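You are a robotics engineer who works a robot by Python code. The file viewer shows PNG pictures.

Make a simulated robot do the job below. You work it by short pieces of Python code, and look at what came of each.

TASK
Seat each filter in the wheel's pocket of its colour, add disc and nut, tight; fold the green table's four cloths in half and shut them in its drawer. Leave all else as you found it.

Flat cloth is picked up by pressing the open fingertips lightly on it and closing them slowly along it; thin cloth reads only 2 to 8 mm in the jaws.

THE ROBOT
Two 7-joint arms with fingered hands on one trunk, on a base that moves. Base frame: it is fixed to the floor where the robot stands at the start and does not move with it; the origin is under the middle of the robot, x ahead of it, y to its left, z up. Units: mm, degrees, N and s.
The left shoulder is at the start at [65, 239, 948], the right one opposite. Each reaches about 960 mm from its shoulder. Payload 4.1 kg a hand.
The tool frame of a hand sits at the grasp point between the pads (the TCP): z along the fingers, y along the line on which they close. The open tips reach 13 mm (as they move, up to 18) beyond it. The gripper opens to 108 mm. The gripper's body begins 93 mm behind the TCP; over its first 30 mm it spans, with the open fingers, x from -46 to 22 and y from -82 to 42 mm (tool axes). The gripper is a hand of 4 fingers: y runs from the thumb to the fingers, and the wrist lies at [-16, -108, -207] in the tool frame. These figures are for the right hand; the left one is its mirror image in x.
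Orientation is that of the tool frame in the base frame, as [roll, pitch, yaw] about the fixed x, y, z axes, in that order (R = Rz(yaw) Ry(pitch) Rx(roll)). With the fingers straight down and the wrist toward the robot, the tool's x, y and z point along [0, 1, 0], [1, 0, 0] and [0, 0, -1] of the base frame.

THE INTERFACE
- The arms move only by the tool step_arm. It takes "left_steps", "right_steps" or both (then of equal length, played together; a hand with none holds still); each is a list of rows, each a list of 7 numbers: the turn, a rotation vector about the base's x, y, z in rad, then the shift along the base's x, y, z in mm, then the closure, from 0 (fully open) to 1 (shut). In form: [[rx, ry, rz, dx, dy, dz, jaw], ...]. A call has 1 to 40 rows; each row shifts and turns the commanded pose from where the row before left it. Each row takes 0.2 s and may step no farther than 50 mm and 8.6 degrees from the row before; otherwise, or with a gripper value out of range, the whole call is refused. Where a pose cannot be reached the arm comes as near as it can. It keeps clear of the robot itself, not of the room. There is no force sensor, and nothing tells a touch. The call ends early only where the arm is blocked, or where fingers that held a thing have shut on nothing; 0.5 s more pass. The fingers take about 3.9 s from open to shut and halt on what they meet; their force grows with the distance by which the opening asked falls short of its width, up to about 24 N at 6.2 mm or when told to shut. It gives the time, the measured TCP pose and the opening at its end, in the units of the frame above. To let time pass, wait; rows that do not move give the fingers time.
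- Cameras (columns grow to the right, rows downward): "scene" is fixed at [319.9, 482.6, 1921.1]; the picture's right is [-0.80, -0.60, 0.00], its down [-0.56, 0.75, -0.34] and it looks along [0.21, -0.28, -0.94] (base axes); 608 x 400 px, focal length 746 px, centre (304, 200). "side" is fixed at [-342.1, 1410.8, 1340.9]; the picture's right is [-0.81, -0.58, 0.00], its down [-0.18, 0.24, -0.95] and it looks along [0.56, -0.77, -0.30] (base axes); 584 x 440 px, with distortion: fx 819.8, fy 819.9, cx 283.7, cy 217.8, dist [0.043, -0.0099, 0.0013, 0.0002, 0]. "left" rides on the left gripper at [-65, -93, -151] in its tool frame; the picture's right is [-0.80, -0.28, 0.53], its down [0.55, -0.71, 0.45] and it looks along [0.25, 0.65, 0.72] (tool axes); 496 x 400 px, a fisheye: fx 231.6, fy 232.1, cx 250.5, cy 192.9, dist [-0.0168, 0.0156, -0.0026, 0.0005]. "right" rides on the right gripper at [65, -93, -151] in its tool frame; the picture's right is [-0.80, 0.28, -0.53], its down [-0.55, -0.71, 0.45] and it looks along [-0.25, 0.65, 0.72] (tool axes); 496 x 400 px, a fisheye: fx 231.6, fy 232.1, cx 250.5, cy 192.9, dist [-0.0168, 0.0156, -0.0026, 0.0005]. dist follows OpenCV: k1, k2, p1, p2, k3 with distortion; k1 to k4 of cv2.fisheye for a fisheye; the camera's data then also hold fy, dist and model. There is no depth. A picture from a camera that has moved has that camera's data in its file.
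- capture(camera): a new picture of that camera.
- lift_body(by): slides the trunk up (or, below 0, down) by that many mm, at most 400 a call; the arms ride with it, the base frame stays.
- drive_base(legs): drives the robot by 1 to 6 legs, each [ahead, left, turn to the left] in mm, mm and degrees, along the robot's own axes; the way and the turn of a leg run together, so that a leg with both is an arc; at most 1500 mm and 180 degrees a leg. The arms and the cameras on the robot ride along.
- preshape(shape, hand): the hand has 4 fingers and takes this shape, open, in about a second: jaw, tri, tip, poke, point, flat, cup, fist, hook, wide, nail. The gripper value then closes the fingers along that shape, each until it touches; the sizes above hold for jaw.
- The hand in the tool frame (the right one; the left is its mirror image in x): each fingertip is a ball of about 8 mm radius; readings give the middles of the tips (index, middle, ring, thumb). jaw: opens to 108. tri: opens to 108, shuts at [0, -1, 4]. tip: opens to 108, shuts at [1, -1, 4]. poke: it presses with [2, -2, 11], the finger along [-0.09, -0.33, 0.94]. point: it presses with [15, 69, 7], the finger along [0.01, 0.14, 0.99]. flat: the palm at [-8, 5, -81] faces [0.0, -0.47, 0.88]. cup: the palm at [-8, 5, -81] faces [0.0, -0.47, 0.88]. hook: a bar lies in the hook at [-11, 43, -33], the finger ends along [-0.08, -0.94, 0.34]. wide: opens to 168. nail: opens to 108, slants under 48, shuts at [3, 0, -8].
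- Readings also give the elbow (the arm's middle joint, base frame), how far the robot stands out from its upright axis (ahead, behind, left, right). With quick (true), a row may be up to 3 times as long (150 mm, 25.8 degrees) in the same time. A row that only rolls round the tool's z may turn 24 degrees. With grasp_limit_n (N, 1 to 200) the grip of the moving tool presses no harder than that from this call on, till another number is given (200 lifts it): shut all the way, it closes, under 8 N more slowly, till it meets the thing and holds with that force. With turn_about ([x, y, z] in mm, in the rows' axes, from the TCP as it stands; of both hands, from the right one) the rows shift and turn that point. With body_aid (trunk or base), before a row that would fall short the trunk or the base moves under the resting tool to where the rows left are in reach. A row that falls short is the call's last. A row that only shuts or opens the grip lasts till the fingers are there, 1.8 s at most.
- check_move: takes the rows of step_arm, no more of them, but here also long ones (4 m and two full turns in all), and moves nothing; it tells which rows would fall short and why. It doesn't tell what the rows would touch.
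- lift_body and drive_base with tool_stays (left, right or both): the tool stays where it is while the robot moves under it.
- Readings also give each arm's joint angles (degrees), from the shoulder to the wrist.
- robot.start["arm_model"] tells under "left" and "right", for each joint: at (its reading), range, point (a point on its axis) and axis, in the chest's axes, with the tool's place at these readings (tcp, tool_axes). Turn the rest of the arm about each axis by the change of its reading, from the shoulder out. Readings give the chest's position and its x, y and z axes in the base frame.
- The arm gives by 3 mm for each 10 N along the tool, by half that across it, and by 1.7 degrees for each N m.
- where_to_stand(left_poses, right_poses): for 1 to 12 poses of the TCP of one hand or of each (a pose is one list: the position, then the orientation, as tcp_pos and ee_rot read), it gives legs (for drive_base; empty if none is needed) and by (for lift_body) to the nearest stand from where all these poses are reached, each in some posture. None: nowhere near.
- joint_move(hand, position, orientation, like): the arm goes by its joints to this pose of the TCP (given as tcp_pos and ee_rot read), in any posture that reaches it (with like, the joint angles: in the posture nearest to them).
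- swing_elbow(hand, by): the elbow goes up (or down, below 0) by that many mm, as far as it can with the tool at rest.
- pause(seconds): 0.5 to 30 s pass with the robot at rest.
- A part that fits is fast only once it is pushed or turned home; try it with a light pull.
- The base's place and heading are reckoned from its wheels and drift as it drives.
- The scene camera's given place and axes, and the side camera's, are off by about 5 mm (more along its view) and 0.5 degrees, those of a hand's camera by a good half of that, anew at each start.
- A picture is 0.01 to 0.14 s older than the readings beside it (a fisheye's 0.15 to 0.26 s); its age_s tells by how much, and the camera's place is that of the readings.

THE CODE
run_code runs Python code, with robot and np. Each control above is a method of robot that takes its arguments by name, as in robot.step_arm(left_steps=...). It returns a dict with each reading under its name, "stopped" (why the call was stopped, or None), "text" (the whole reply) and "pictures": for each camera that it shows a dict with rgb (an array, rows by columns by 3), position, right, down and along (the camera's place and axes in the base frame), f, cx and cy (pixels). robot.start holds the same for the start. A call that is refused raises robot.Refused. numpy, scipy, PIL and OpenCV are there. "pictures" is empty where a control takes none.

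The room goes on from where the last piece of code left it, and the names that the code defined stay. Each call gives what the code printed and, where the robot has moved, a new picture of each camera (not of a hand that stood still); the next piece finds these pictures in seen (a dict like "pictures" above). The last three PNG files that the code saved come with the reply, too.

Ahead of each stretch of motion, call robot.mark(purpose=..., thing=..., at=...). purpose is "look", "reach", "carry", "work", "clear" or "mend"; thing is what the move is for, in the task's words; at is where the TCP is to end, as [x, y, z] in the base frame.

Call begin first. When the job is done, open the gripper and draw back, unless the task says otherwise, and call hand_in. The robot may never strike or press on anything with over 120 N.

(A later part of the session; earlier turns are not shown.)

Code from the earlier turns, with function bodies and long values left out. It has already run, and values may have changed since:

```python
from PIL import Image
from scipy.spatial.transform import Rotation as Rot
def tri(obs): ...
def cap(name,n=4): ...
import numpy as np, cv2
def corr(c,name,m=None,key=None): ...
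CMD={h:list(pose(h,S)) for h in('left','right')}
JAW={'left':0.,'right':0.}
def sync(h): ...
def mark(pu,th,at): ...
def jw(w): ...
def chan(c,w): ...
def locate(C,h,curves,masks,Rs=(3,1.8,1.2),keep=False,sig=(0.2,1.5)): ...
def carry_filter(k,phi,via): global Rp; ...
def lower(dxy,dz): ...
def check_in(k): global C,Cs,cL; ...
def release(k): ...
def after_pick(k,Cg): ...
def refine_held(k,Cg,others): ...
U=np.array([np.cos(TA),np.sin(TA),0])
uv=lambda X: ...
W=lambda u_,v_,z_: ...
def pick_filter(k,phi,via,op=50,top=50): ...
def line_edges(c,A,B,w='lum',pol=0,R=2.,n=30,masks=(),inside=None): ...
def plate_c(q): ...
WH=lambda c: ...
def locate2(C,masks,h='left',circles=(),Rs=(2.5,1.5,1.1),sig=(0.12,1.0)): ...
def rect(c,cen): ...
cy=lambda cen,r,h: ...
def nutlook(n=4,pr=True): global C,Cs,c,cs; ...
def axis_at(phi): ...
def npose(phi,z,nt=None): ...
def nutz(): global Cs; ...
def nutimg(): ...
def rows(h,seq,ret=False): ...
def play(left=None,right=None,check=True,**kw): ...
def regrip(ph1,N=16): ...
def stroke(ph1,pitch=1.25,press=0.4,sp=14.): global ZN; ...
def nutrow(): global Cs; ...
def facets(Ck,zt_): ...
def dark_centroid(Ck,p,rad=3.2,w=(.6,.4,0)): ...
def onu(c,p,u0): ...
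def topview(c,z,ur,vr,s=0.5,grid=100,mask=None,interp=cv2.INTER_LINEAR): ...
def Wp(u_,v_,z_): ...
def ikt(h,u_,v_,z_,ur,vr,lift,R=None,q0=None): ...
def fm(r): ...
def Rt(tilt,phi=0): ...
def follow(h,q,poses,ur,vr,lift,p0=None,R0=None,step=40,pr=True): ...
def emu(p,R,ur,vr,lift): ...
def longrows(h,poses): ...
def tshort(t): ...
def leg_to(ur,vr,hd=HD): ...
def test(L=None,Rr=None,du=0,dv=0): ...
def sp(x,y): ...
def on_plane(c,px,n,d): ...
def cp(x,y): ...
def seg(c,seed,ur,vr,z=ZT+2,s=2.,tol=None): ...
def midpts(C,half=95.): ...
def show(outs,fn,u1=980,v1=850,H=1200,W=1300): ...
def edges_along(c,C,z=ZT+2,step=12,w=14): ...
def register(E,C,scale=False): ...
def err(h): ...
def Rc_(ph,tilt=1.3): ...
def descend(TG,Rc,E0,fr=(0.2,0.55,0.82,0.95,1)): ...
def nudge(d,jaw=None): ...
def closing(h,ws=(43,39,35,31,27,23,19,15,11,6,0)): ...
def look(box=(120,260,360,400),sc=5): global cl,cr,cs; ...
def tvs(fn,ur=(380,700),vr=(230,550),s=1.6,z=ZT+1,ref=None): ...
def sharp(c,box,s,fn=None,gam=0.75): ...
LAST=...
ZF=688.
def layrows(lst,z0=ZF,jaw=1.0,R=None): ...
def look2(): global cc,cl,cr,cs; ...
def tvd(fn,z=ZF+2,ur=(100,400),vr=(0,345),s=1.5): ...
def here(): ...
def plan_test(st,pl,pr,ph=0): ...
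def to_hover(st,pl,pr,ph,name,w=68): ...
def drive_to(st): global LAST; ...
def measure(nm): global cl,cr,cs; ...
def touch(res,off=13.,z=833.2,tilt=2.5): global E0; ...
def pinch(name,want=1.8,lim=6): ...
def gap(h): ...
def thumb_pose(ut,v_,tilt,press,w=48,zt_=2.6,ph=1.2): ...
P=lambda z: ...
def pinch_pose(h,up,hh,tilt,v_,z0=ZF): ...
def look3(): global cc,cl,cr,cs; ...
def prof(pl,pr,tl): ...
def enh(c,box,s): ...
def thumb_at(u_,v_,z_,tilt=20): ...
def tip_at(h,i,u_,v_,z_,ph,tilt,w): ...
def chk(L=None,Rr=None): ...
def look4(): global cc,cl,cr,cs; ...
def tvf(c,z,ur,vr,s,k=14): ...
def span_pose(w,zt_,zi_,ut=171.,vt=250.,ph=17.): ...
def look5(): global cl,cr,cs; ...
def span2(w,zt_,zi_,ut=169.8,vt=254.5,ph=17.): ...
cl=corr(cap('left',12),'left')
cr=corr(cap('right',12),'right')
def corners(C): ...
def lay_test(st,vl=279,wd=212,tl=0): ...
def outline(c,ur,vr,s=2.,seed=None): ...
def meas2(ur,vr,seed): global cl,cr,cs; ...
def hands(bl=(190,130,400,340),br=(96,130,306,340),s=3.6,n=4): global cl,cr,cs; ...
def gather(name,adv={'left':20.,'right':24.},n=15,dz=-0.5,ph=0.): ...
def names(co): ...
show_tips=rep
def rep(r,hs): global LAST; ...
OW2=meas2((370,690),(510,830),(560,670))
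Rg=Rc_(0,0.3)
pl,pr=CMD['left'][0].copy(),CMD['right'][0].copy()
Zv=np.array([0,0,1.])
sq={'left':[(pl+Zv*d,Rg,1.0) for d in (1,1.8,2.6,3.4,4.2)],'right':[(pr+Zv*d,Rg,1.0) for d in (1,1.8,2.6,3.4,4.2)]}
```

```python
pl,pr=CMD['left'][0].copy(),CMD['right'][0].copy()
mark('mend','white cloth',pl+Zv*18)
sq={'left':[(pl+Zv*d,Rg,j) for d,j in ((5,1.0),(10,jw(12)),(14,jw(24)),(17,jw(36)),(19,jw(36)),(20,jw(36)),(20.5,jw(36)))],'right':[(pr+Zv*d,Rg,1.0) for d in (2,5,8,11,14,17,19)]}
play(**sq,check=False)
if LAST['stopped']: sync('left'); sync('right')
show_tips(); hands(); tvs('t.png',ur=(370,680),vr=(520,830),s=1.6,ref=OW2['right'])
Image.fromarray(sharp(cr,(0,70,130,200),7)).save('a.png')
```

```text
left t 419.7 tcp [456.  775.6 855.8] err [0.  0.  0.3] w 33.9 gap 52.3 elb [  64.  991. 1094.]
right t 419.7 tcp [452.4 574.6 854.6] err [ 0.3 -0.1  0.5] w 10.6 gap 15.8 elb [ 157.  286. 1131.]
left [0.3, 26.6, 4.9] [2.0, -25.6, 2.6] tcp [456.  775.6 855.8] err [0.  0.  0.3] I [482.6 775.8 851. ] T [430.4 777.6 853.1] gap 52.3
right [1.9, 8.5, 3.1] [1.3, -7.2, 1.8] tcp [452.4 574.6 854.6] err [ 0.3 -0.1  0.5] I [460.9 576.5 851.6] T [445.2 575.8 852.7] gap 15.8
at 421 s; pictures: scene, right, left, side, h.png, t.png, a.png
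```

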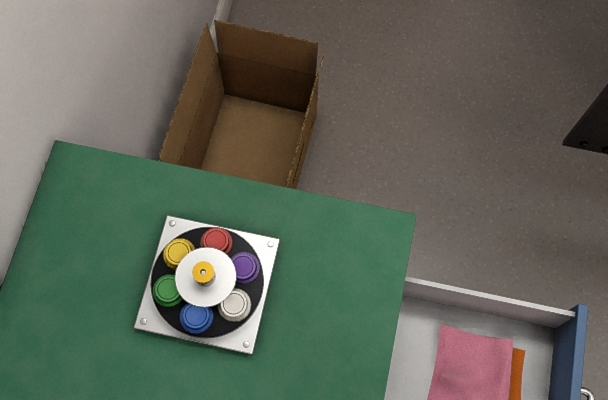

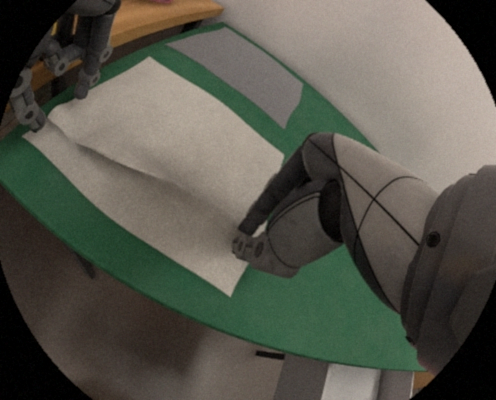

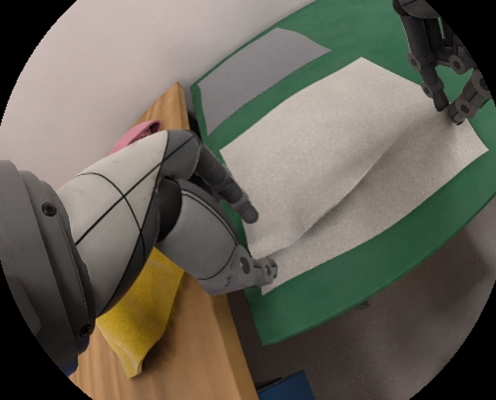

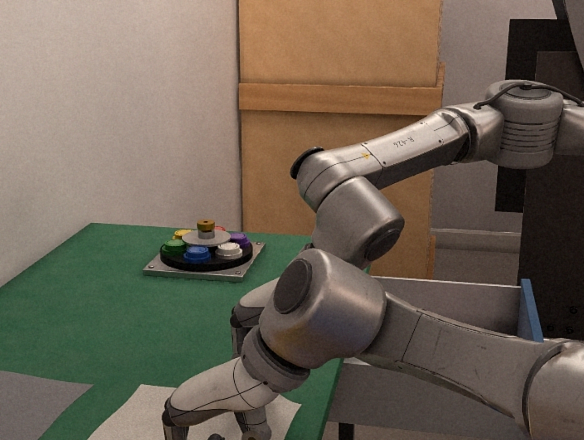

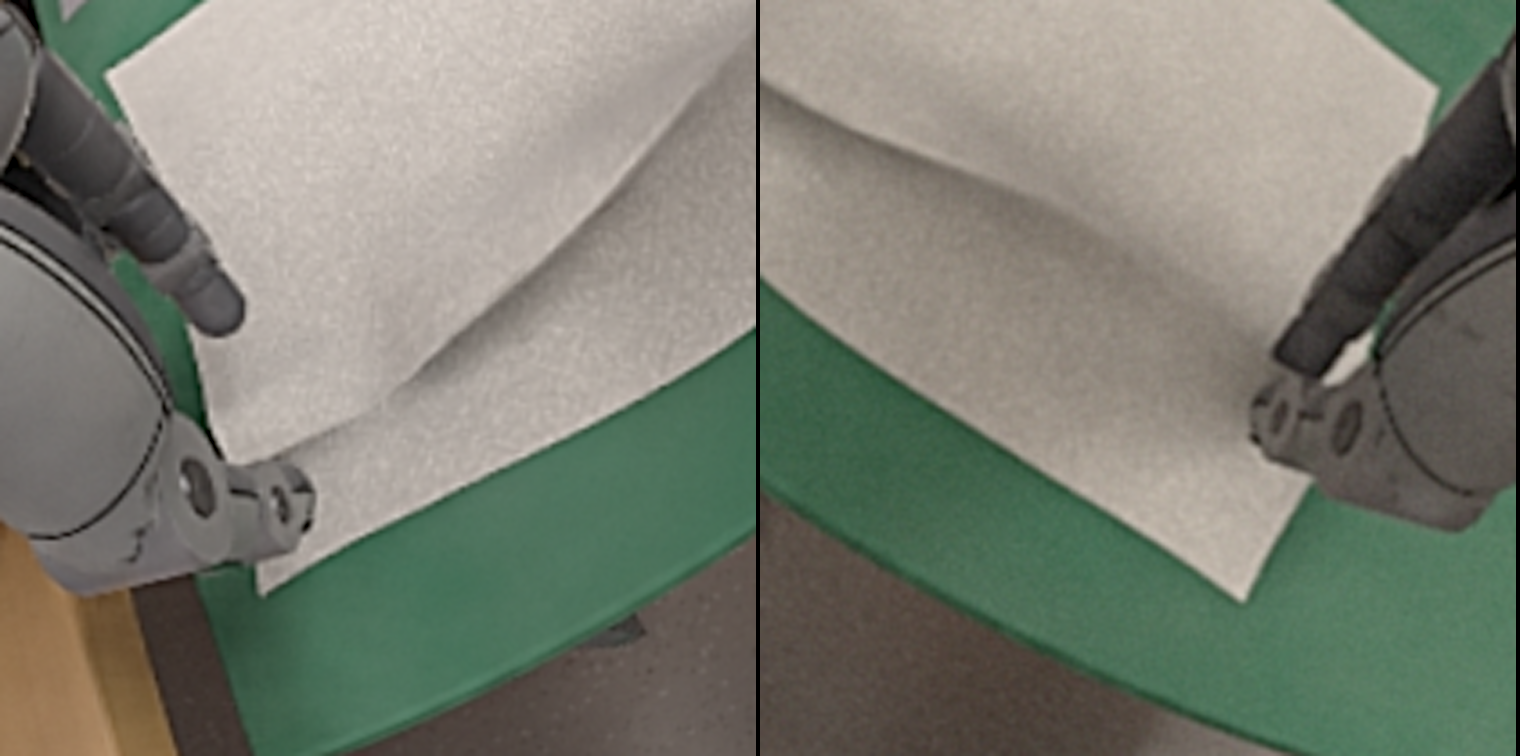

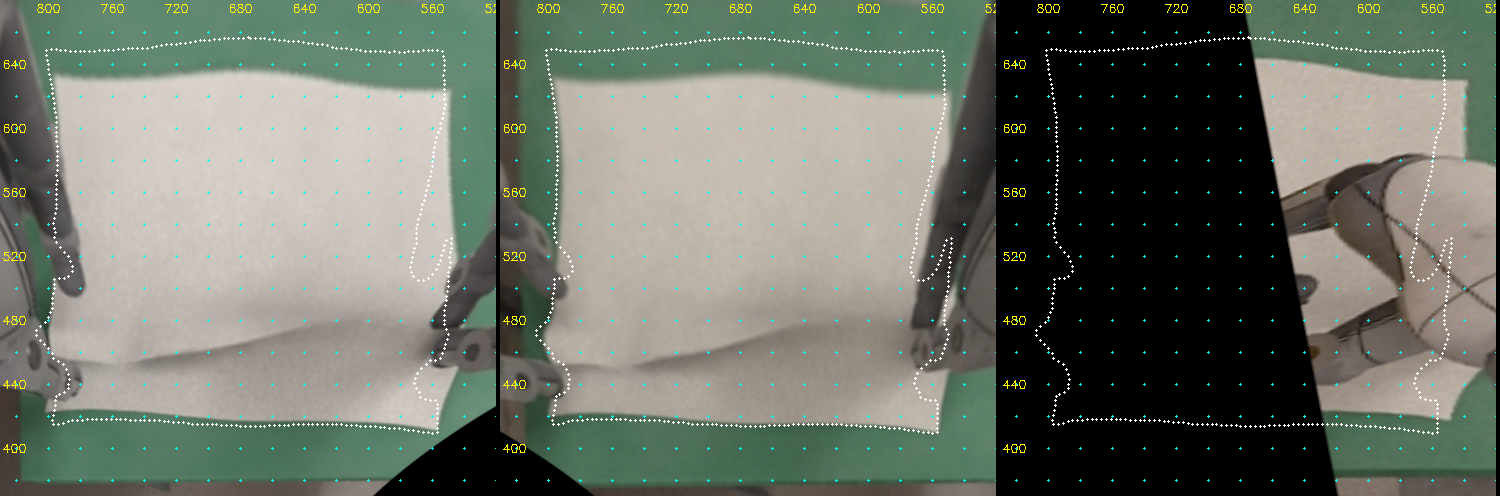

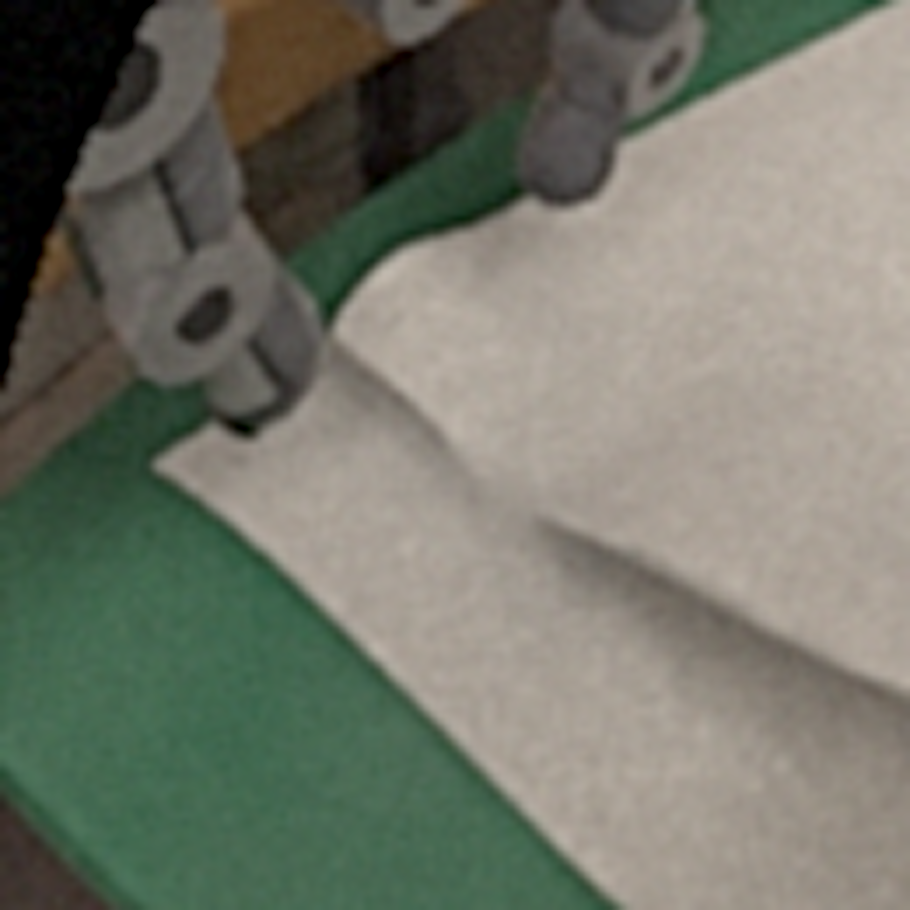

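```python
Rg=Rc_(0,0.5)
sq=[(Wp(459,775.5,846),Rg,jw(36)),(Wp(461.5,775.5,837),Rg,jw(36)),(Wp(462,775.5,833),Rg,jw(36)),(Wp(462,775.5,831.4),Rg,jw(36))]
sq+=[(Wp(462-(w-36)/2,775.5,831.4),Rg,jw(w)) for w in (39.5,43,46.5,50,53.5)]
play(left=sq,check=False)
if LAST['stopped']: sync('left'); sync('right')
show_tips(); hands(); tvs('t.png',ur=(370,680),vr=(520,830),s=1.6,ref=OW2['right'])
Image.fromarray(sharp(cr,(0,70,130,200),7)).save('a.png')
```

```text
left t 425.2 tcp [453.8 774.6 832.9] err [ 0.8 -0.6  1.5] w 58.5 gap 74.9 elb [  63.  991. 1079.]
left [-1.5, 35.8, 4.0] [4.5, -38.9, 3.1] tcp [453.8 774.6 832.9] err [ 0.8 -0.6  1.5] I [489.6 772.9 829.3] T [414.9 779.2 829.4] gap 74.9
right [1.9, 8.5, 3.1] [1.3, -7.2, 1.8] tcp [451.9 575.  854.2] err [-0.3  0.1  0.1] I [460.5 576.9 851.2] T [444.7 576.3 852.3] gap 15.8
at 425 s; pictures: scene, left, side, h.png, t.png, a.png
```

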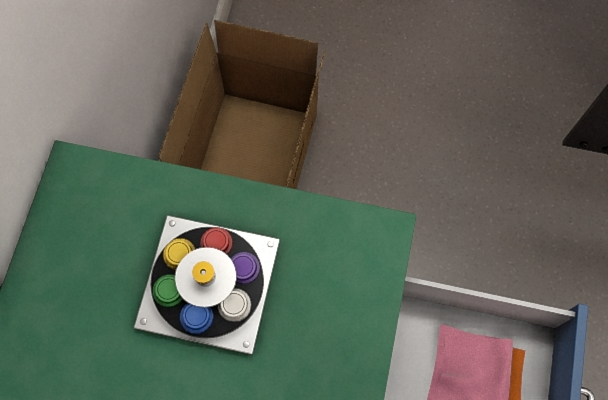

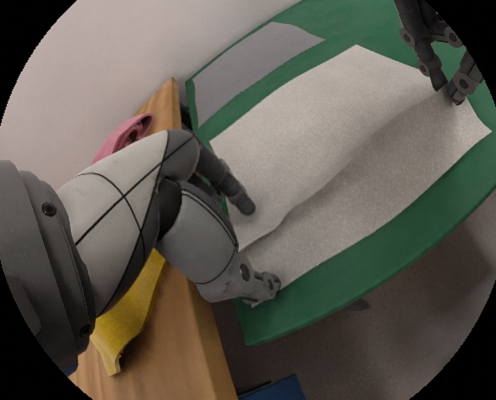

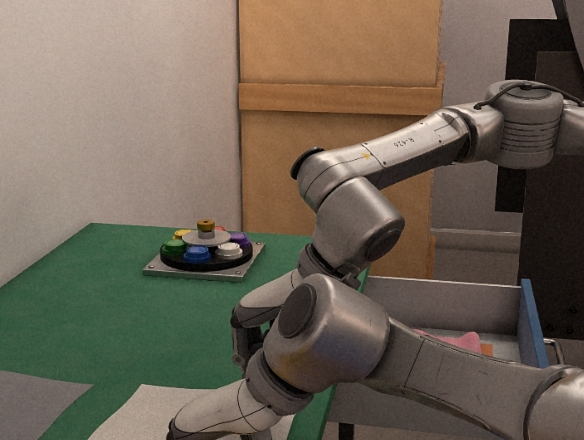

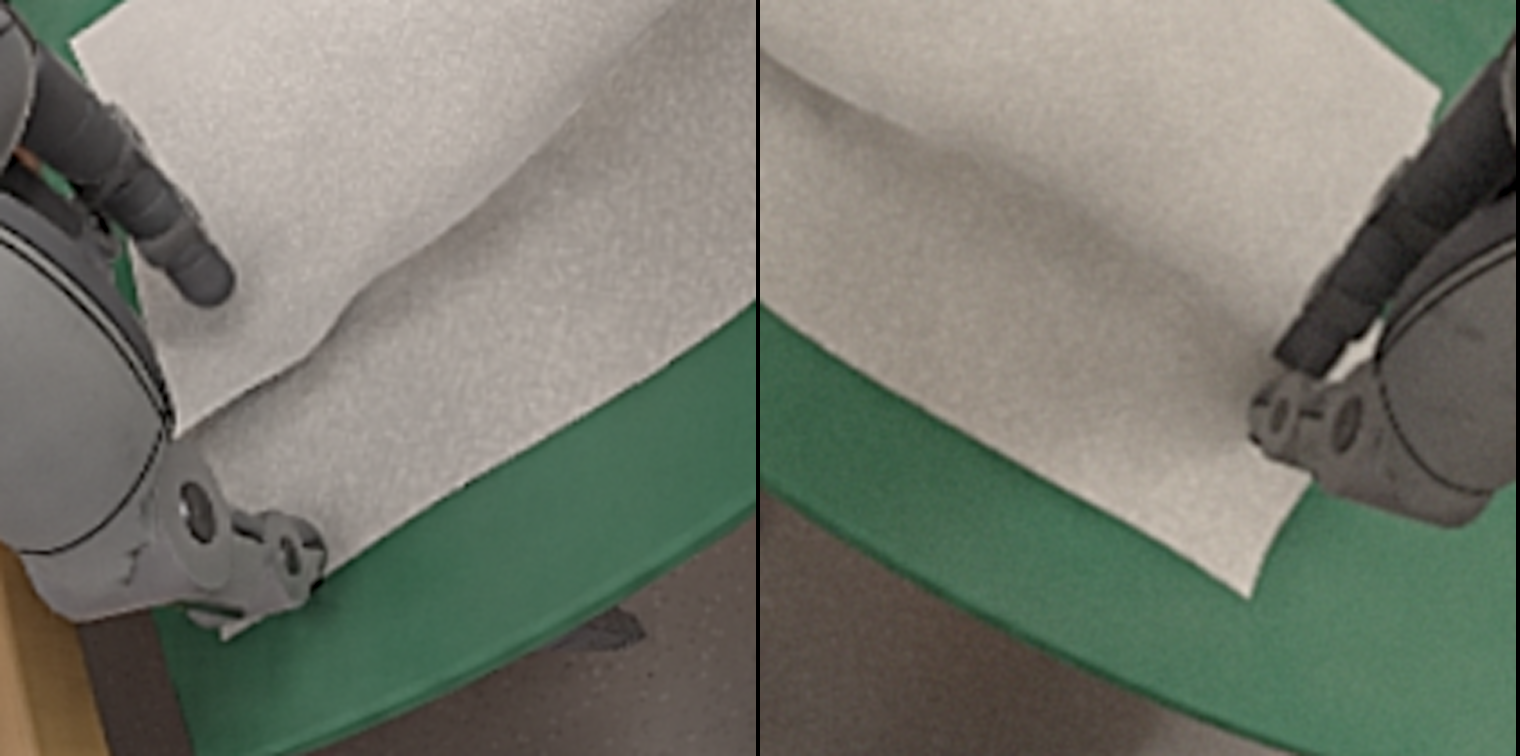

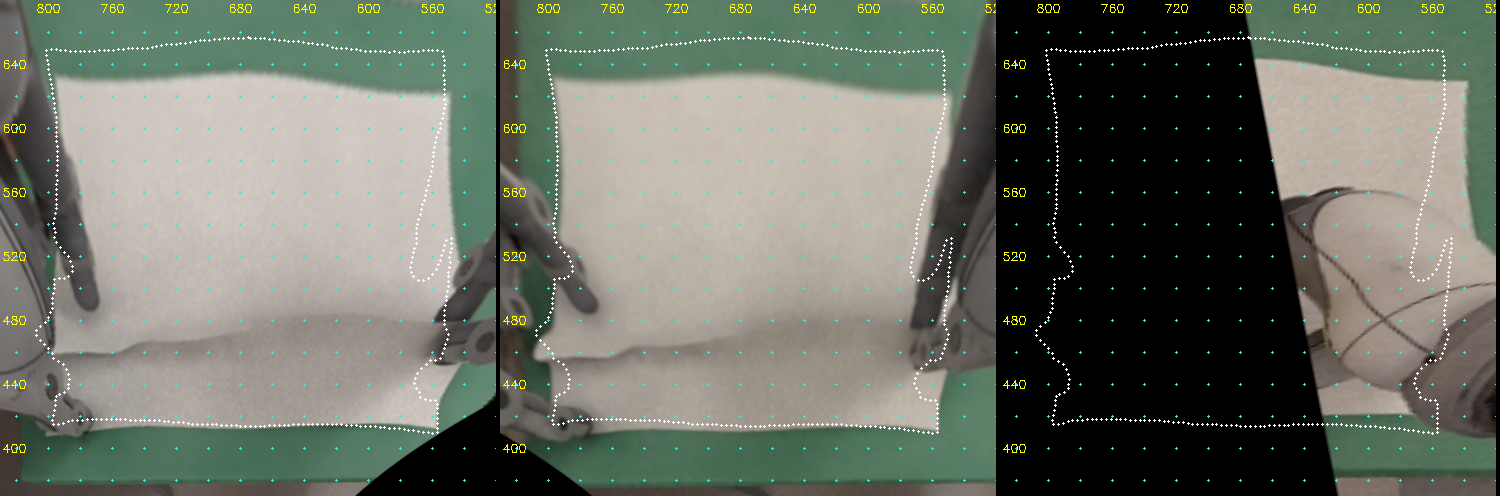

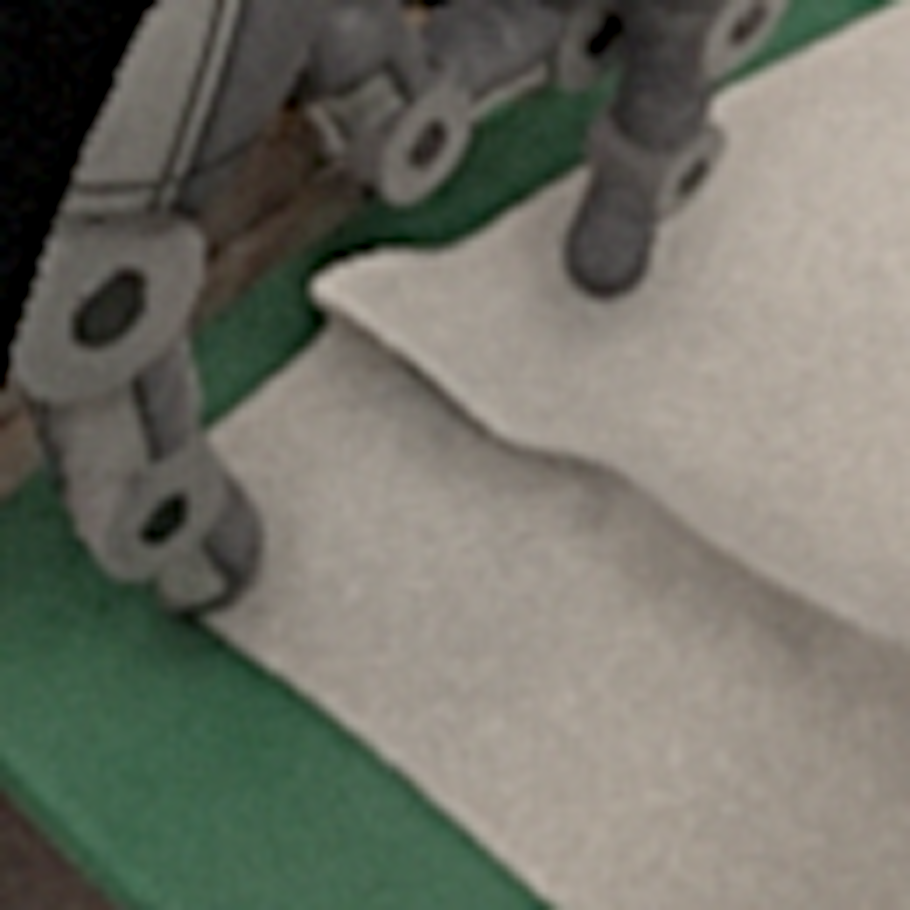

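```python
def two_tip(w,ui,v_,zi,zt_,ph=0.,jaw=None):
    s=(zi-zt_+1.5)/(w+15.6); R_=Rc_(ph,np.degrees(np.arcsin(s))); ti=np.array([0,w/2+7.3,4.3])
    return (Wp(ui,v_,zi)-R_@ti,R_,jw(w) if jaw is None else jaw)
sq=[two_tip(58,489.6,774.5,828.3,831.6,jaw=JAW['left'])]+[two_tip(w,ui,774.5,828.3,831.6) for w,ui in ((50,489),(45,488.6),(40,488.6),(35,488.6),(30,488.4),(25.5,488))]
play(left=sq,check=False)
if LAST['stopped']: sync('left'); sync('right')
show_tips(); hands()
Image.fromarray(sharp(cr,(0,70,130,200),7)).save('a.png')
```

```text
left t 427.2 tcp [468.3 774.4 834.1] err [ 0.2 -0.1  0.6] w 27.5 gap 41.4 elb [  77.  974. 1083.]
left [0.0, 19.5, 3.9] [1.3, -21.9, 3.7] tcp [468.3 774.4 834.1] err [ 0.2 -0.1  0.6] I [487.6 774.3 829.3] T [446.3 775.7 831.4] gap 41.4
right [1.9, 8.5, 3.1] [1.3, -7.2, 1.8] tcp [452. 575. 854.] err [-0.2  0.1 -0.1] I [460.5 576.9 851. ] T [444.8 576.2 852.1] gap 15.8
at 427 s; pictures: scene, left, side, h.png, a.png
```

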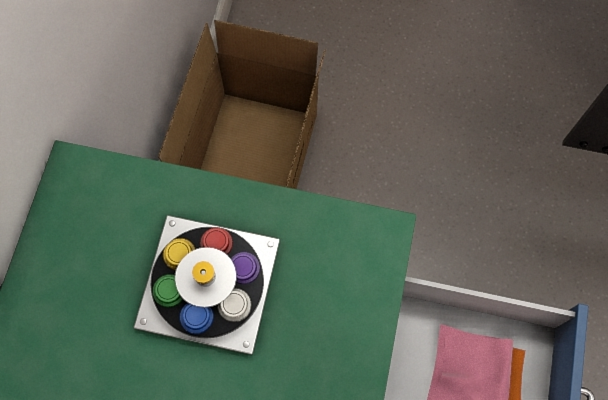

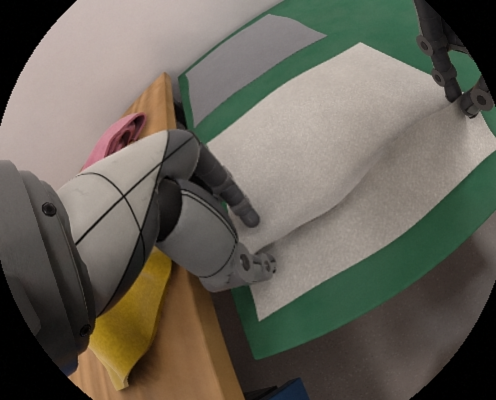

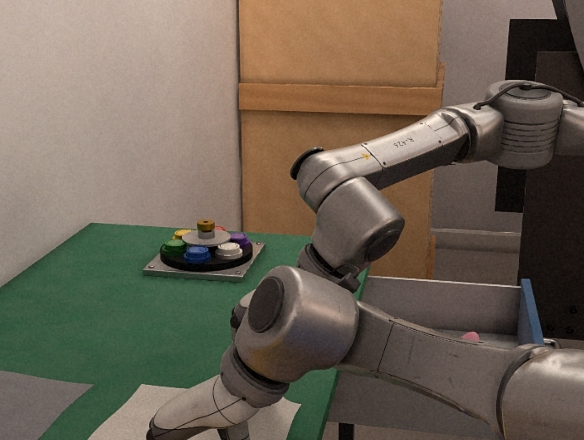

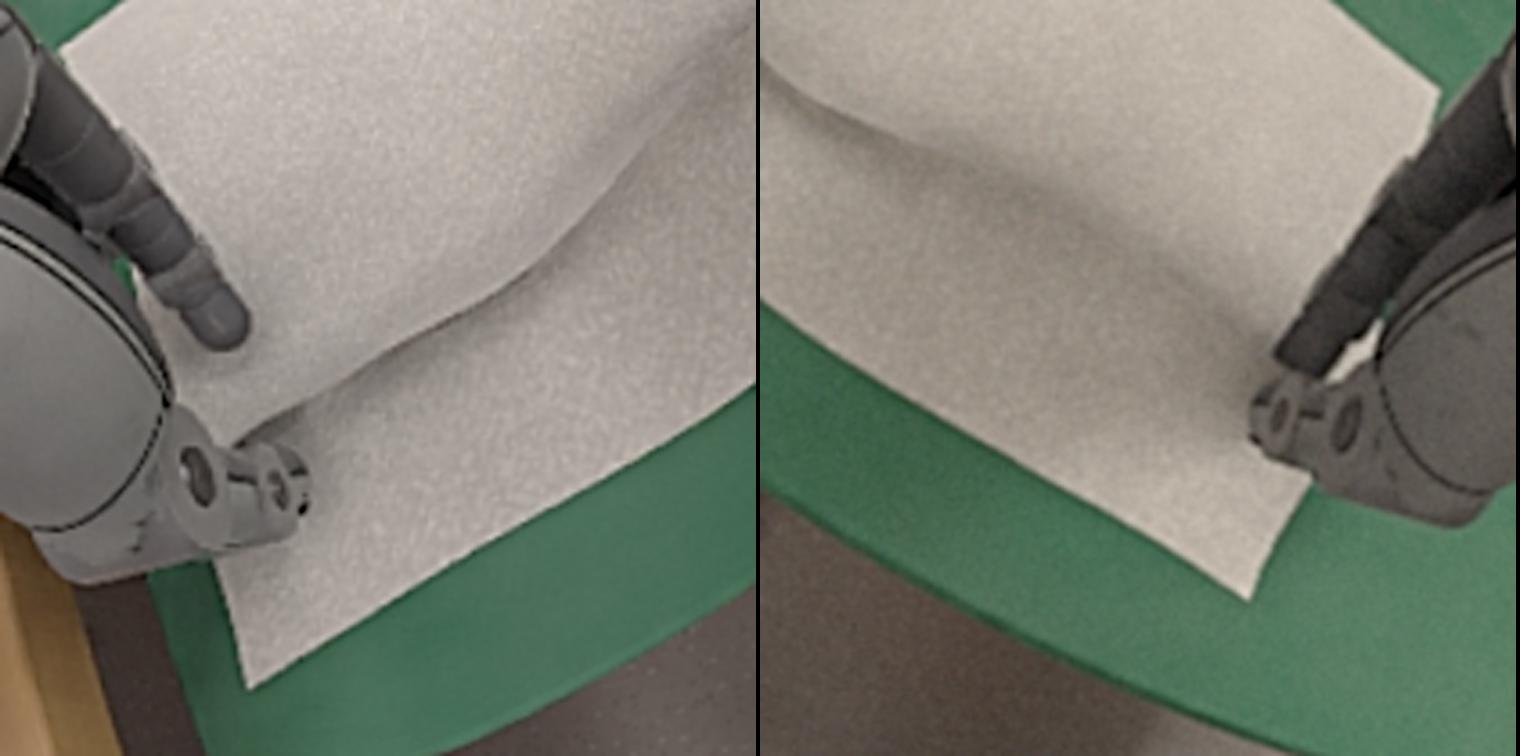

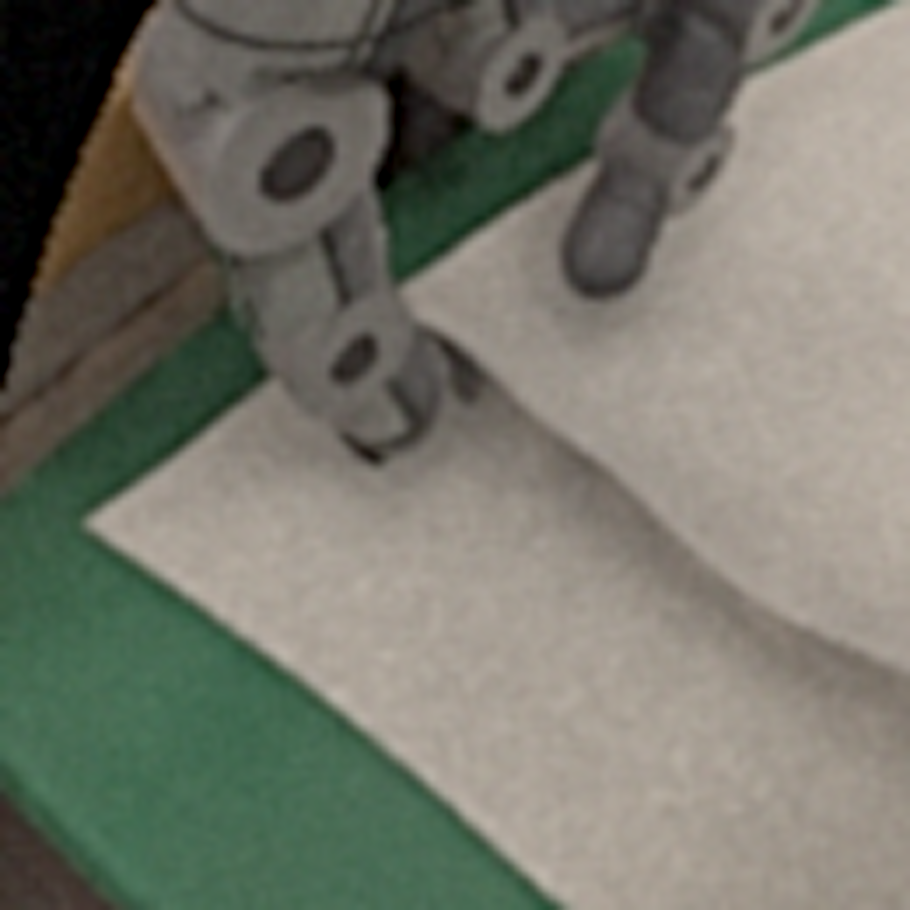

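```python
sq=[two_tip(w,ui,774.5,828.6,zt_) for w,ui,zt_ in ((22,487.5,831.0),(18.5,485.5,830.8),(15,482.5,830.6),(11.5,479.5,830.4))]
p,R,_=two_tip(4,472.5,774.5,828.9,830.4); p1=sq[-1][0]
sq+=[(p1+(p-p1)*f,R,1.0) for f in (0.3,0.6,0.9,1.0,1.03,1.05)]
mark('work','white cloth',p)
play(left=sq,check=False,grasp_limit_n=5)
if LAST['stopped']: sync('left'); sync('right')
show_tips(); hands()
Image.fromarray(sharp(cr,(0,70,130,200),7)).save('a.png')
```

```text
left t 429.7 tcp [463.2 774.4 834.1] err [0.2 0.  0.9] w 0.0 gap 15.8 elb [  70.  983. 1083.]
left [-1.0, 8.1, 4.3] [-1.0, -7.7, 4.9] tcp [463.2 774.4 834.1] err [0.2 0.  0.9] I [471.3 773.4 829.8] T [455.5 773.5 829.2] gap 15.8
right [1.9, 8.5, 3.1] [1.3, -7.2, 1.8] tcp [452.  575.  854.1] err [-0.2  0.1  0. ] I [460.5 576.9 851.1] T [444.8 576.2 852.2] gap 15.8
at 430 s; pictures: scene, left, side, h.png, a.png
```

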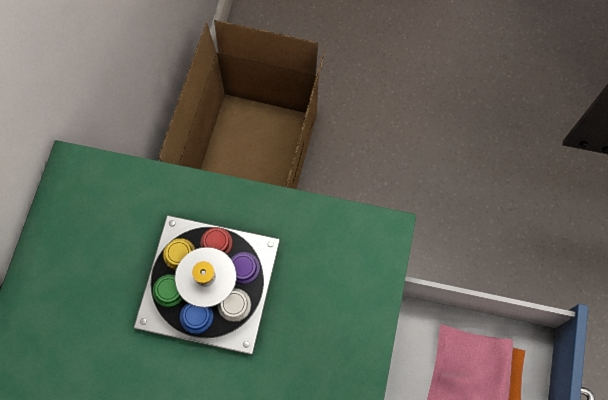

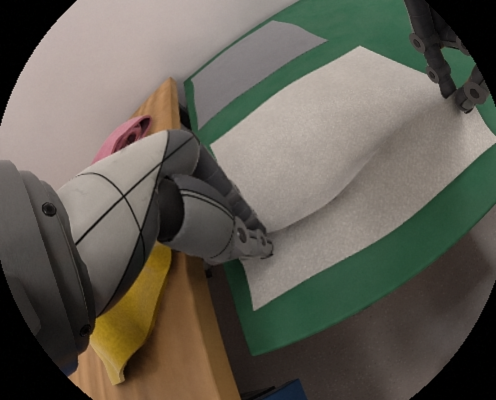

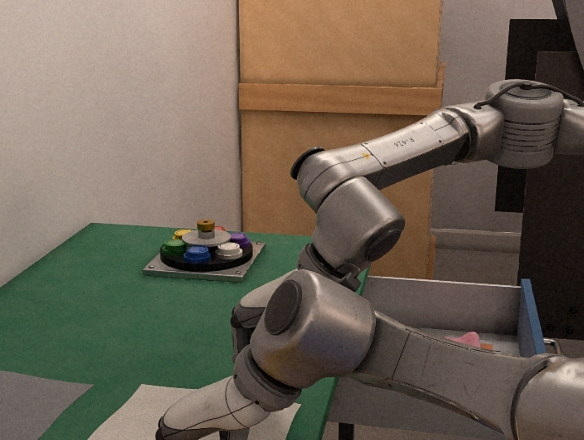

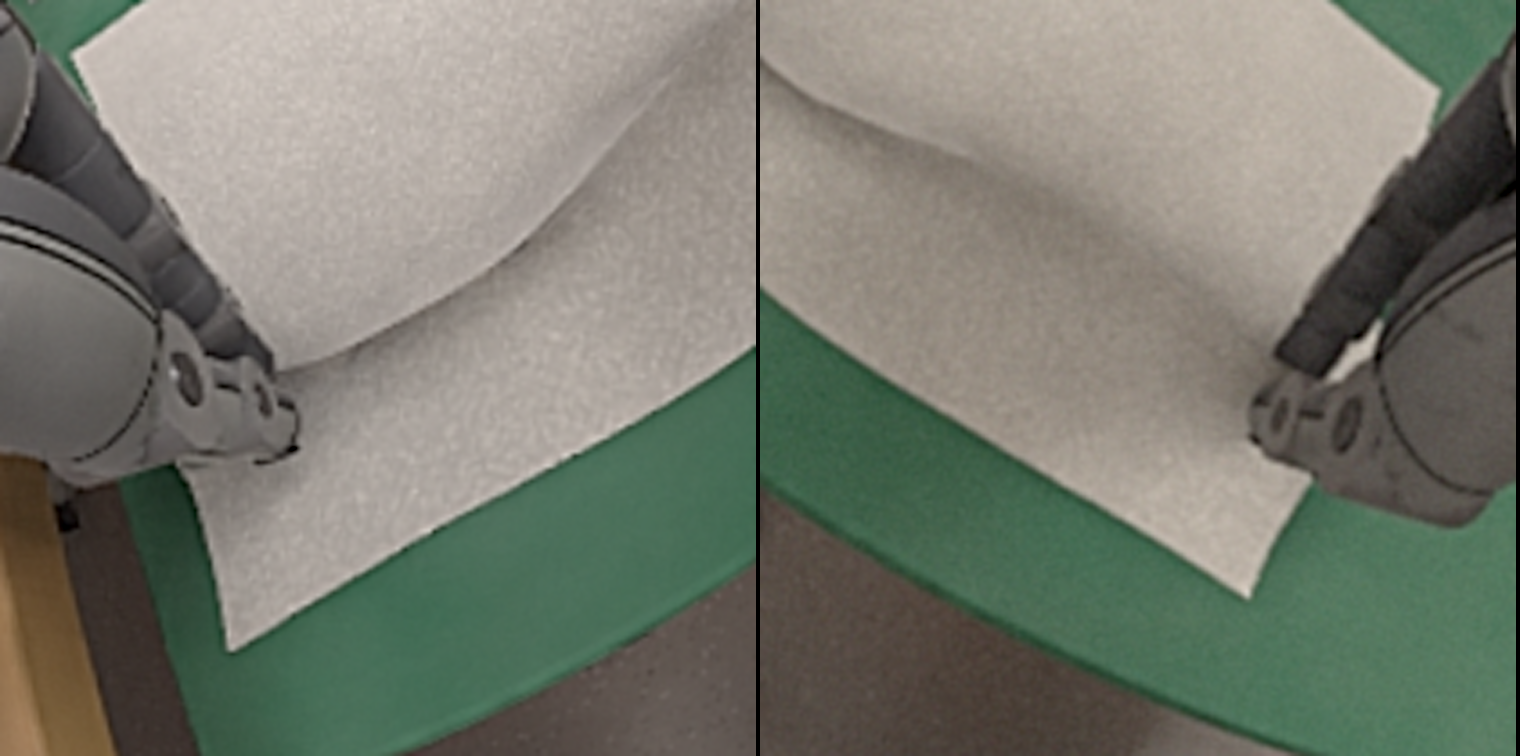

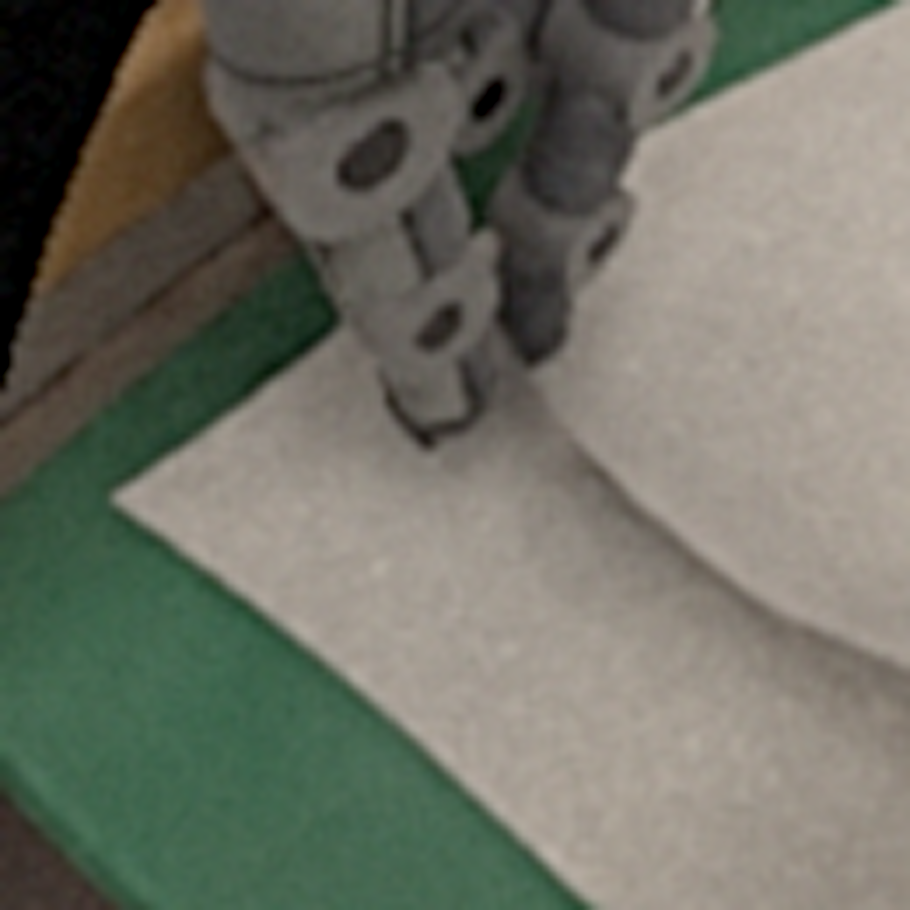

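```python
zl=[837,842,849,858,869,882,898,917,938,960,982,1002,1019,1031,1037]
zr=[854.5,856,859,864,872,883,898,917,938,960,982,1002,1019,1031,1037]
fr=np.linspace(0,1,len(zl)); sq={'left':[],'right':[]}
for f,a,b in zip(fr,zl,zr):
    g=min(1,f*2.2); R_=Rc_(0,0.3*(1-g)-4.0*(1-g)*0); back=30*max(0,f-0.45)/0.55; lat=25*max(0,f-0.45)/0.55
    sq['left'].append((Wp(463-5*g-back,774.4-1.2*g-lat,a),Rc_(0,-3.5*(1-g)),1.0)); sq['right'].append((Wp(452+6*g-back,575-lat,b),Rc_(0,0.3*(1-g)),1.0))
print(np.degrees(Rot.from_matrix(CMD['left'][1]@Rc_(0,0).T).magnitude()))
mark('carry','white cloth',sq['left'][-1][0])
play(**sq)
if LAST['stopped']: sync('left'); sync('right')
show_tips(); hands(bl=(200,80,496,400),br=(0,80,296,400),s=2.5)
```

```text
0.016743166091685913
left t 433.2 tcp [ 428.1  748.5 1037.2] err [-0.   0.4  0.2] w 0.0 gap 15.1 elb [  58.  983. 1189.]
right t 433.2 tcp [ 427.7  549.7 1037.2] err [-0.1 -0.3  0.2] w 9.5 gap 15.8 elb [ 138.  252. 1231.]
left [-1.0, 8.1, 4.3] [-1.2, -7.0, 3.4] tcp [ 428.1  748.5 1037.2] err [-0.   0.4  0.2] I [ 436.2  747.6 1032.9] T [ 421.1  747.3 1033.8] gap 15.1
right [1.9, 8.5, 3.1] [1.3, -7.2, 1.8] tcp [ 427.7  549.7 1037.2] err [-0.1 -0.3  0.2] I [ 436.2  551.7 1034.1] T [ 420.5  551.  1035.4] gap 15.8
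at 434 s; pictures: scene, right, left, side, h.png
```

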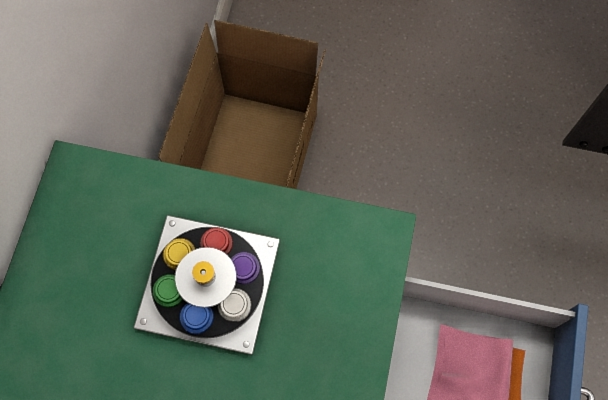

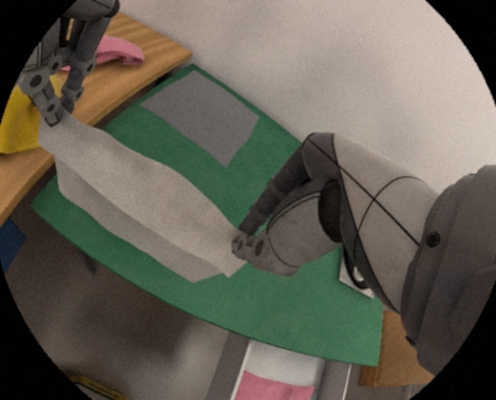

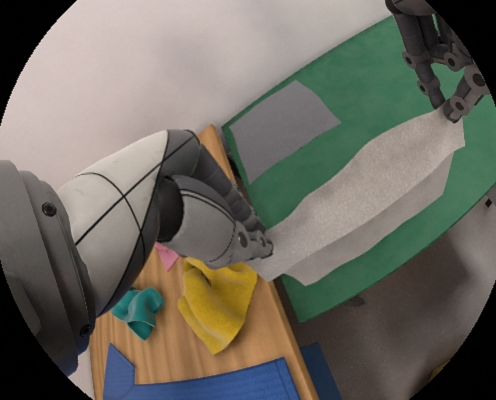

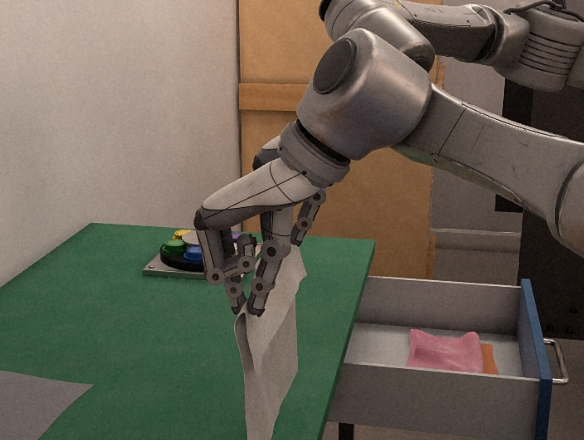

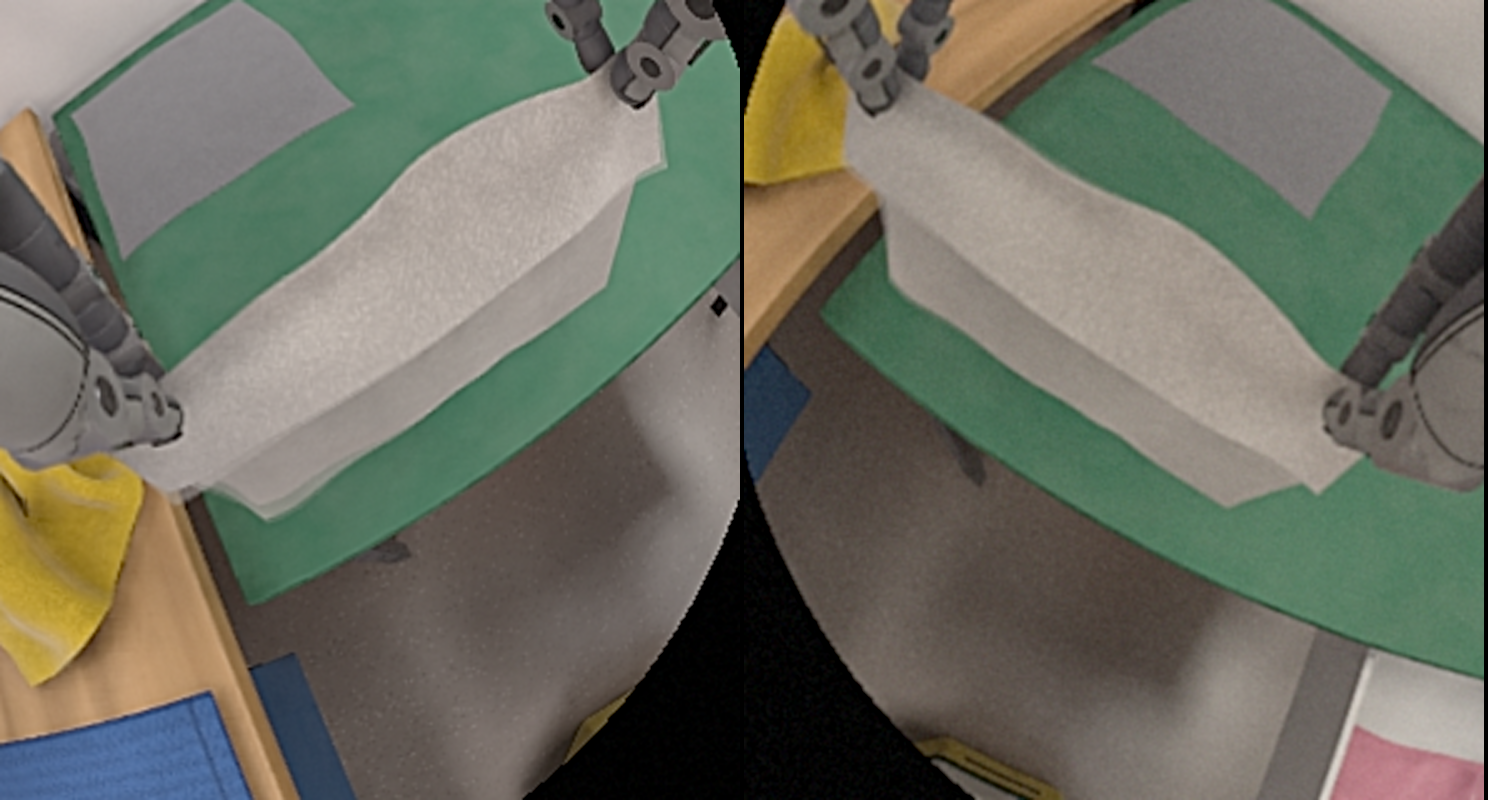

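```python
def st2(pl_,pr_,bl=(200,80),br=(0,80),s=2.5,off=744):
    X,e=tri([(cl,(bl[0]+(pl_[0]+.5)/s-.5,bl[1]+(pl_[1]+.5)/s-.5)),(cr,(br[0]+(pr_[0]-off+.5)/s-.5,br[1]+(pr_[1]+.5)/s-.5))]); return uv(X).round(1),np.abs(e).max()
for nm_,a,b in (('flap L',(180,500),(845,165)),('flap R',(665,167),(1318,493)),('bot L',(268,518),(892,283)),('bot R',(607,285),(1228,507))): print(nm_,st2(a,b))
mark('carry','white cloth',Wp(170,270,900))
drive_to((-317,308))
show_tips(); hands(bl=(200,80,496,400),br=(0,80,296,400),s=2.5)
cc=corr(cap('scene',2),'scene'); tvd('c.png',z=ZF+8,ur=(90,400),vr=(-20,370),s=1.3)
```

```text
flap L (array([413.3, 773.5, 974.4]), np.float64(0.8))
flap R (array([410.4, 529.5, 981.9]), np.float64(0.4))
bot L (array([421. , 776.7, 846.7]), np.float64(0.2))
bot R (array([421.2, 528.9, 856.6]), np.float64(0.1))
[2.2, -197.3, 0.0] stopped None t 436.7 [-316.3  309.4   24. ] [-410.0, 158.3, 1084.2]
left [ 430.3  551.2 1036.7] 0.0 [-1.0, 8.1, 4.3] [-1.2, -7.0, 3.4] elb [  60.  786. 1188.] E before [-0.   0.4  0.2]
right [ 430.   352.9 1037. ] 9.5 [1.9, 8.5, 3.1] [1.3, -7.2, 1.8] elb [ 140.   55. 1231.] E before [-0.1 -0.3  0.2]
left [-1.0, 8.1, 4.3] [-1.2, -7.0, 3.4] tcp [ 430.3  551.2 1036.7] err [0. 0. 0.] I [ 438.4  550.3 1032.4] T [ 423.3  550.  1033.3] gap 15.1
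right [1.9, 8.5, 3.1] [1.3, -7.2, 1.8] tcp [ 430.   352.9 1037. ] err [0. 0. 0.] I [ 438.5  354.9 1033.9] T [ 422.8  354.2 1035.2] gap 15.8
at 439 s; pictures: scene, right, left, side, h.png, c.png
```

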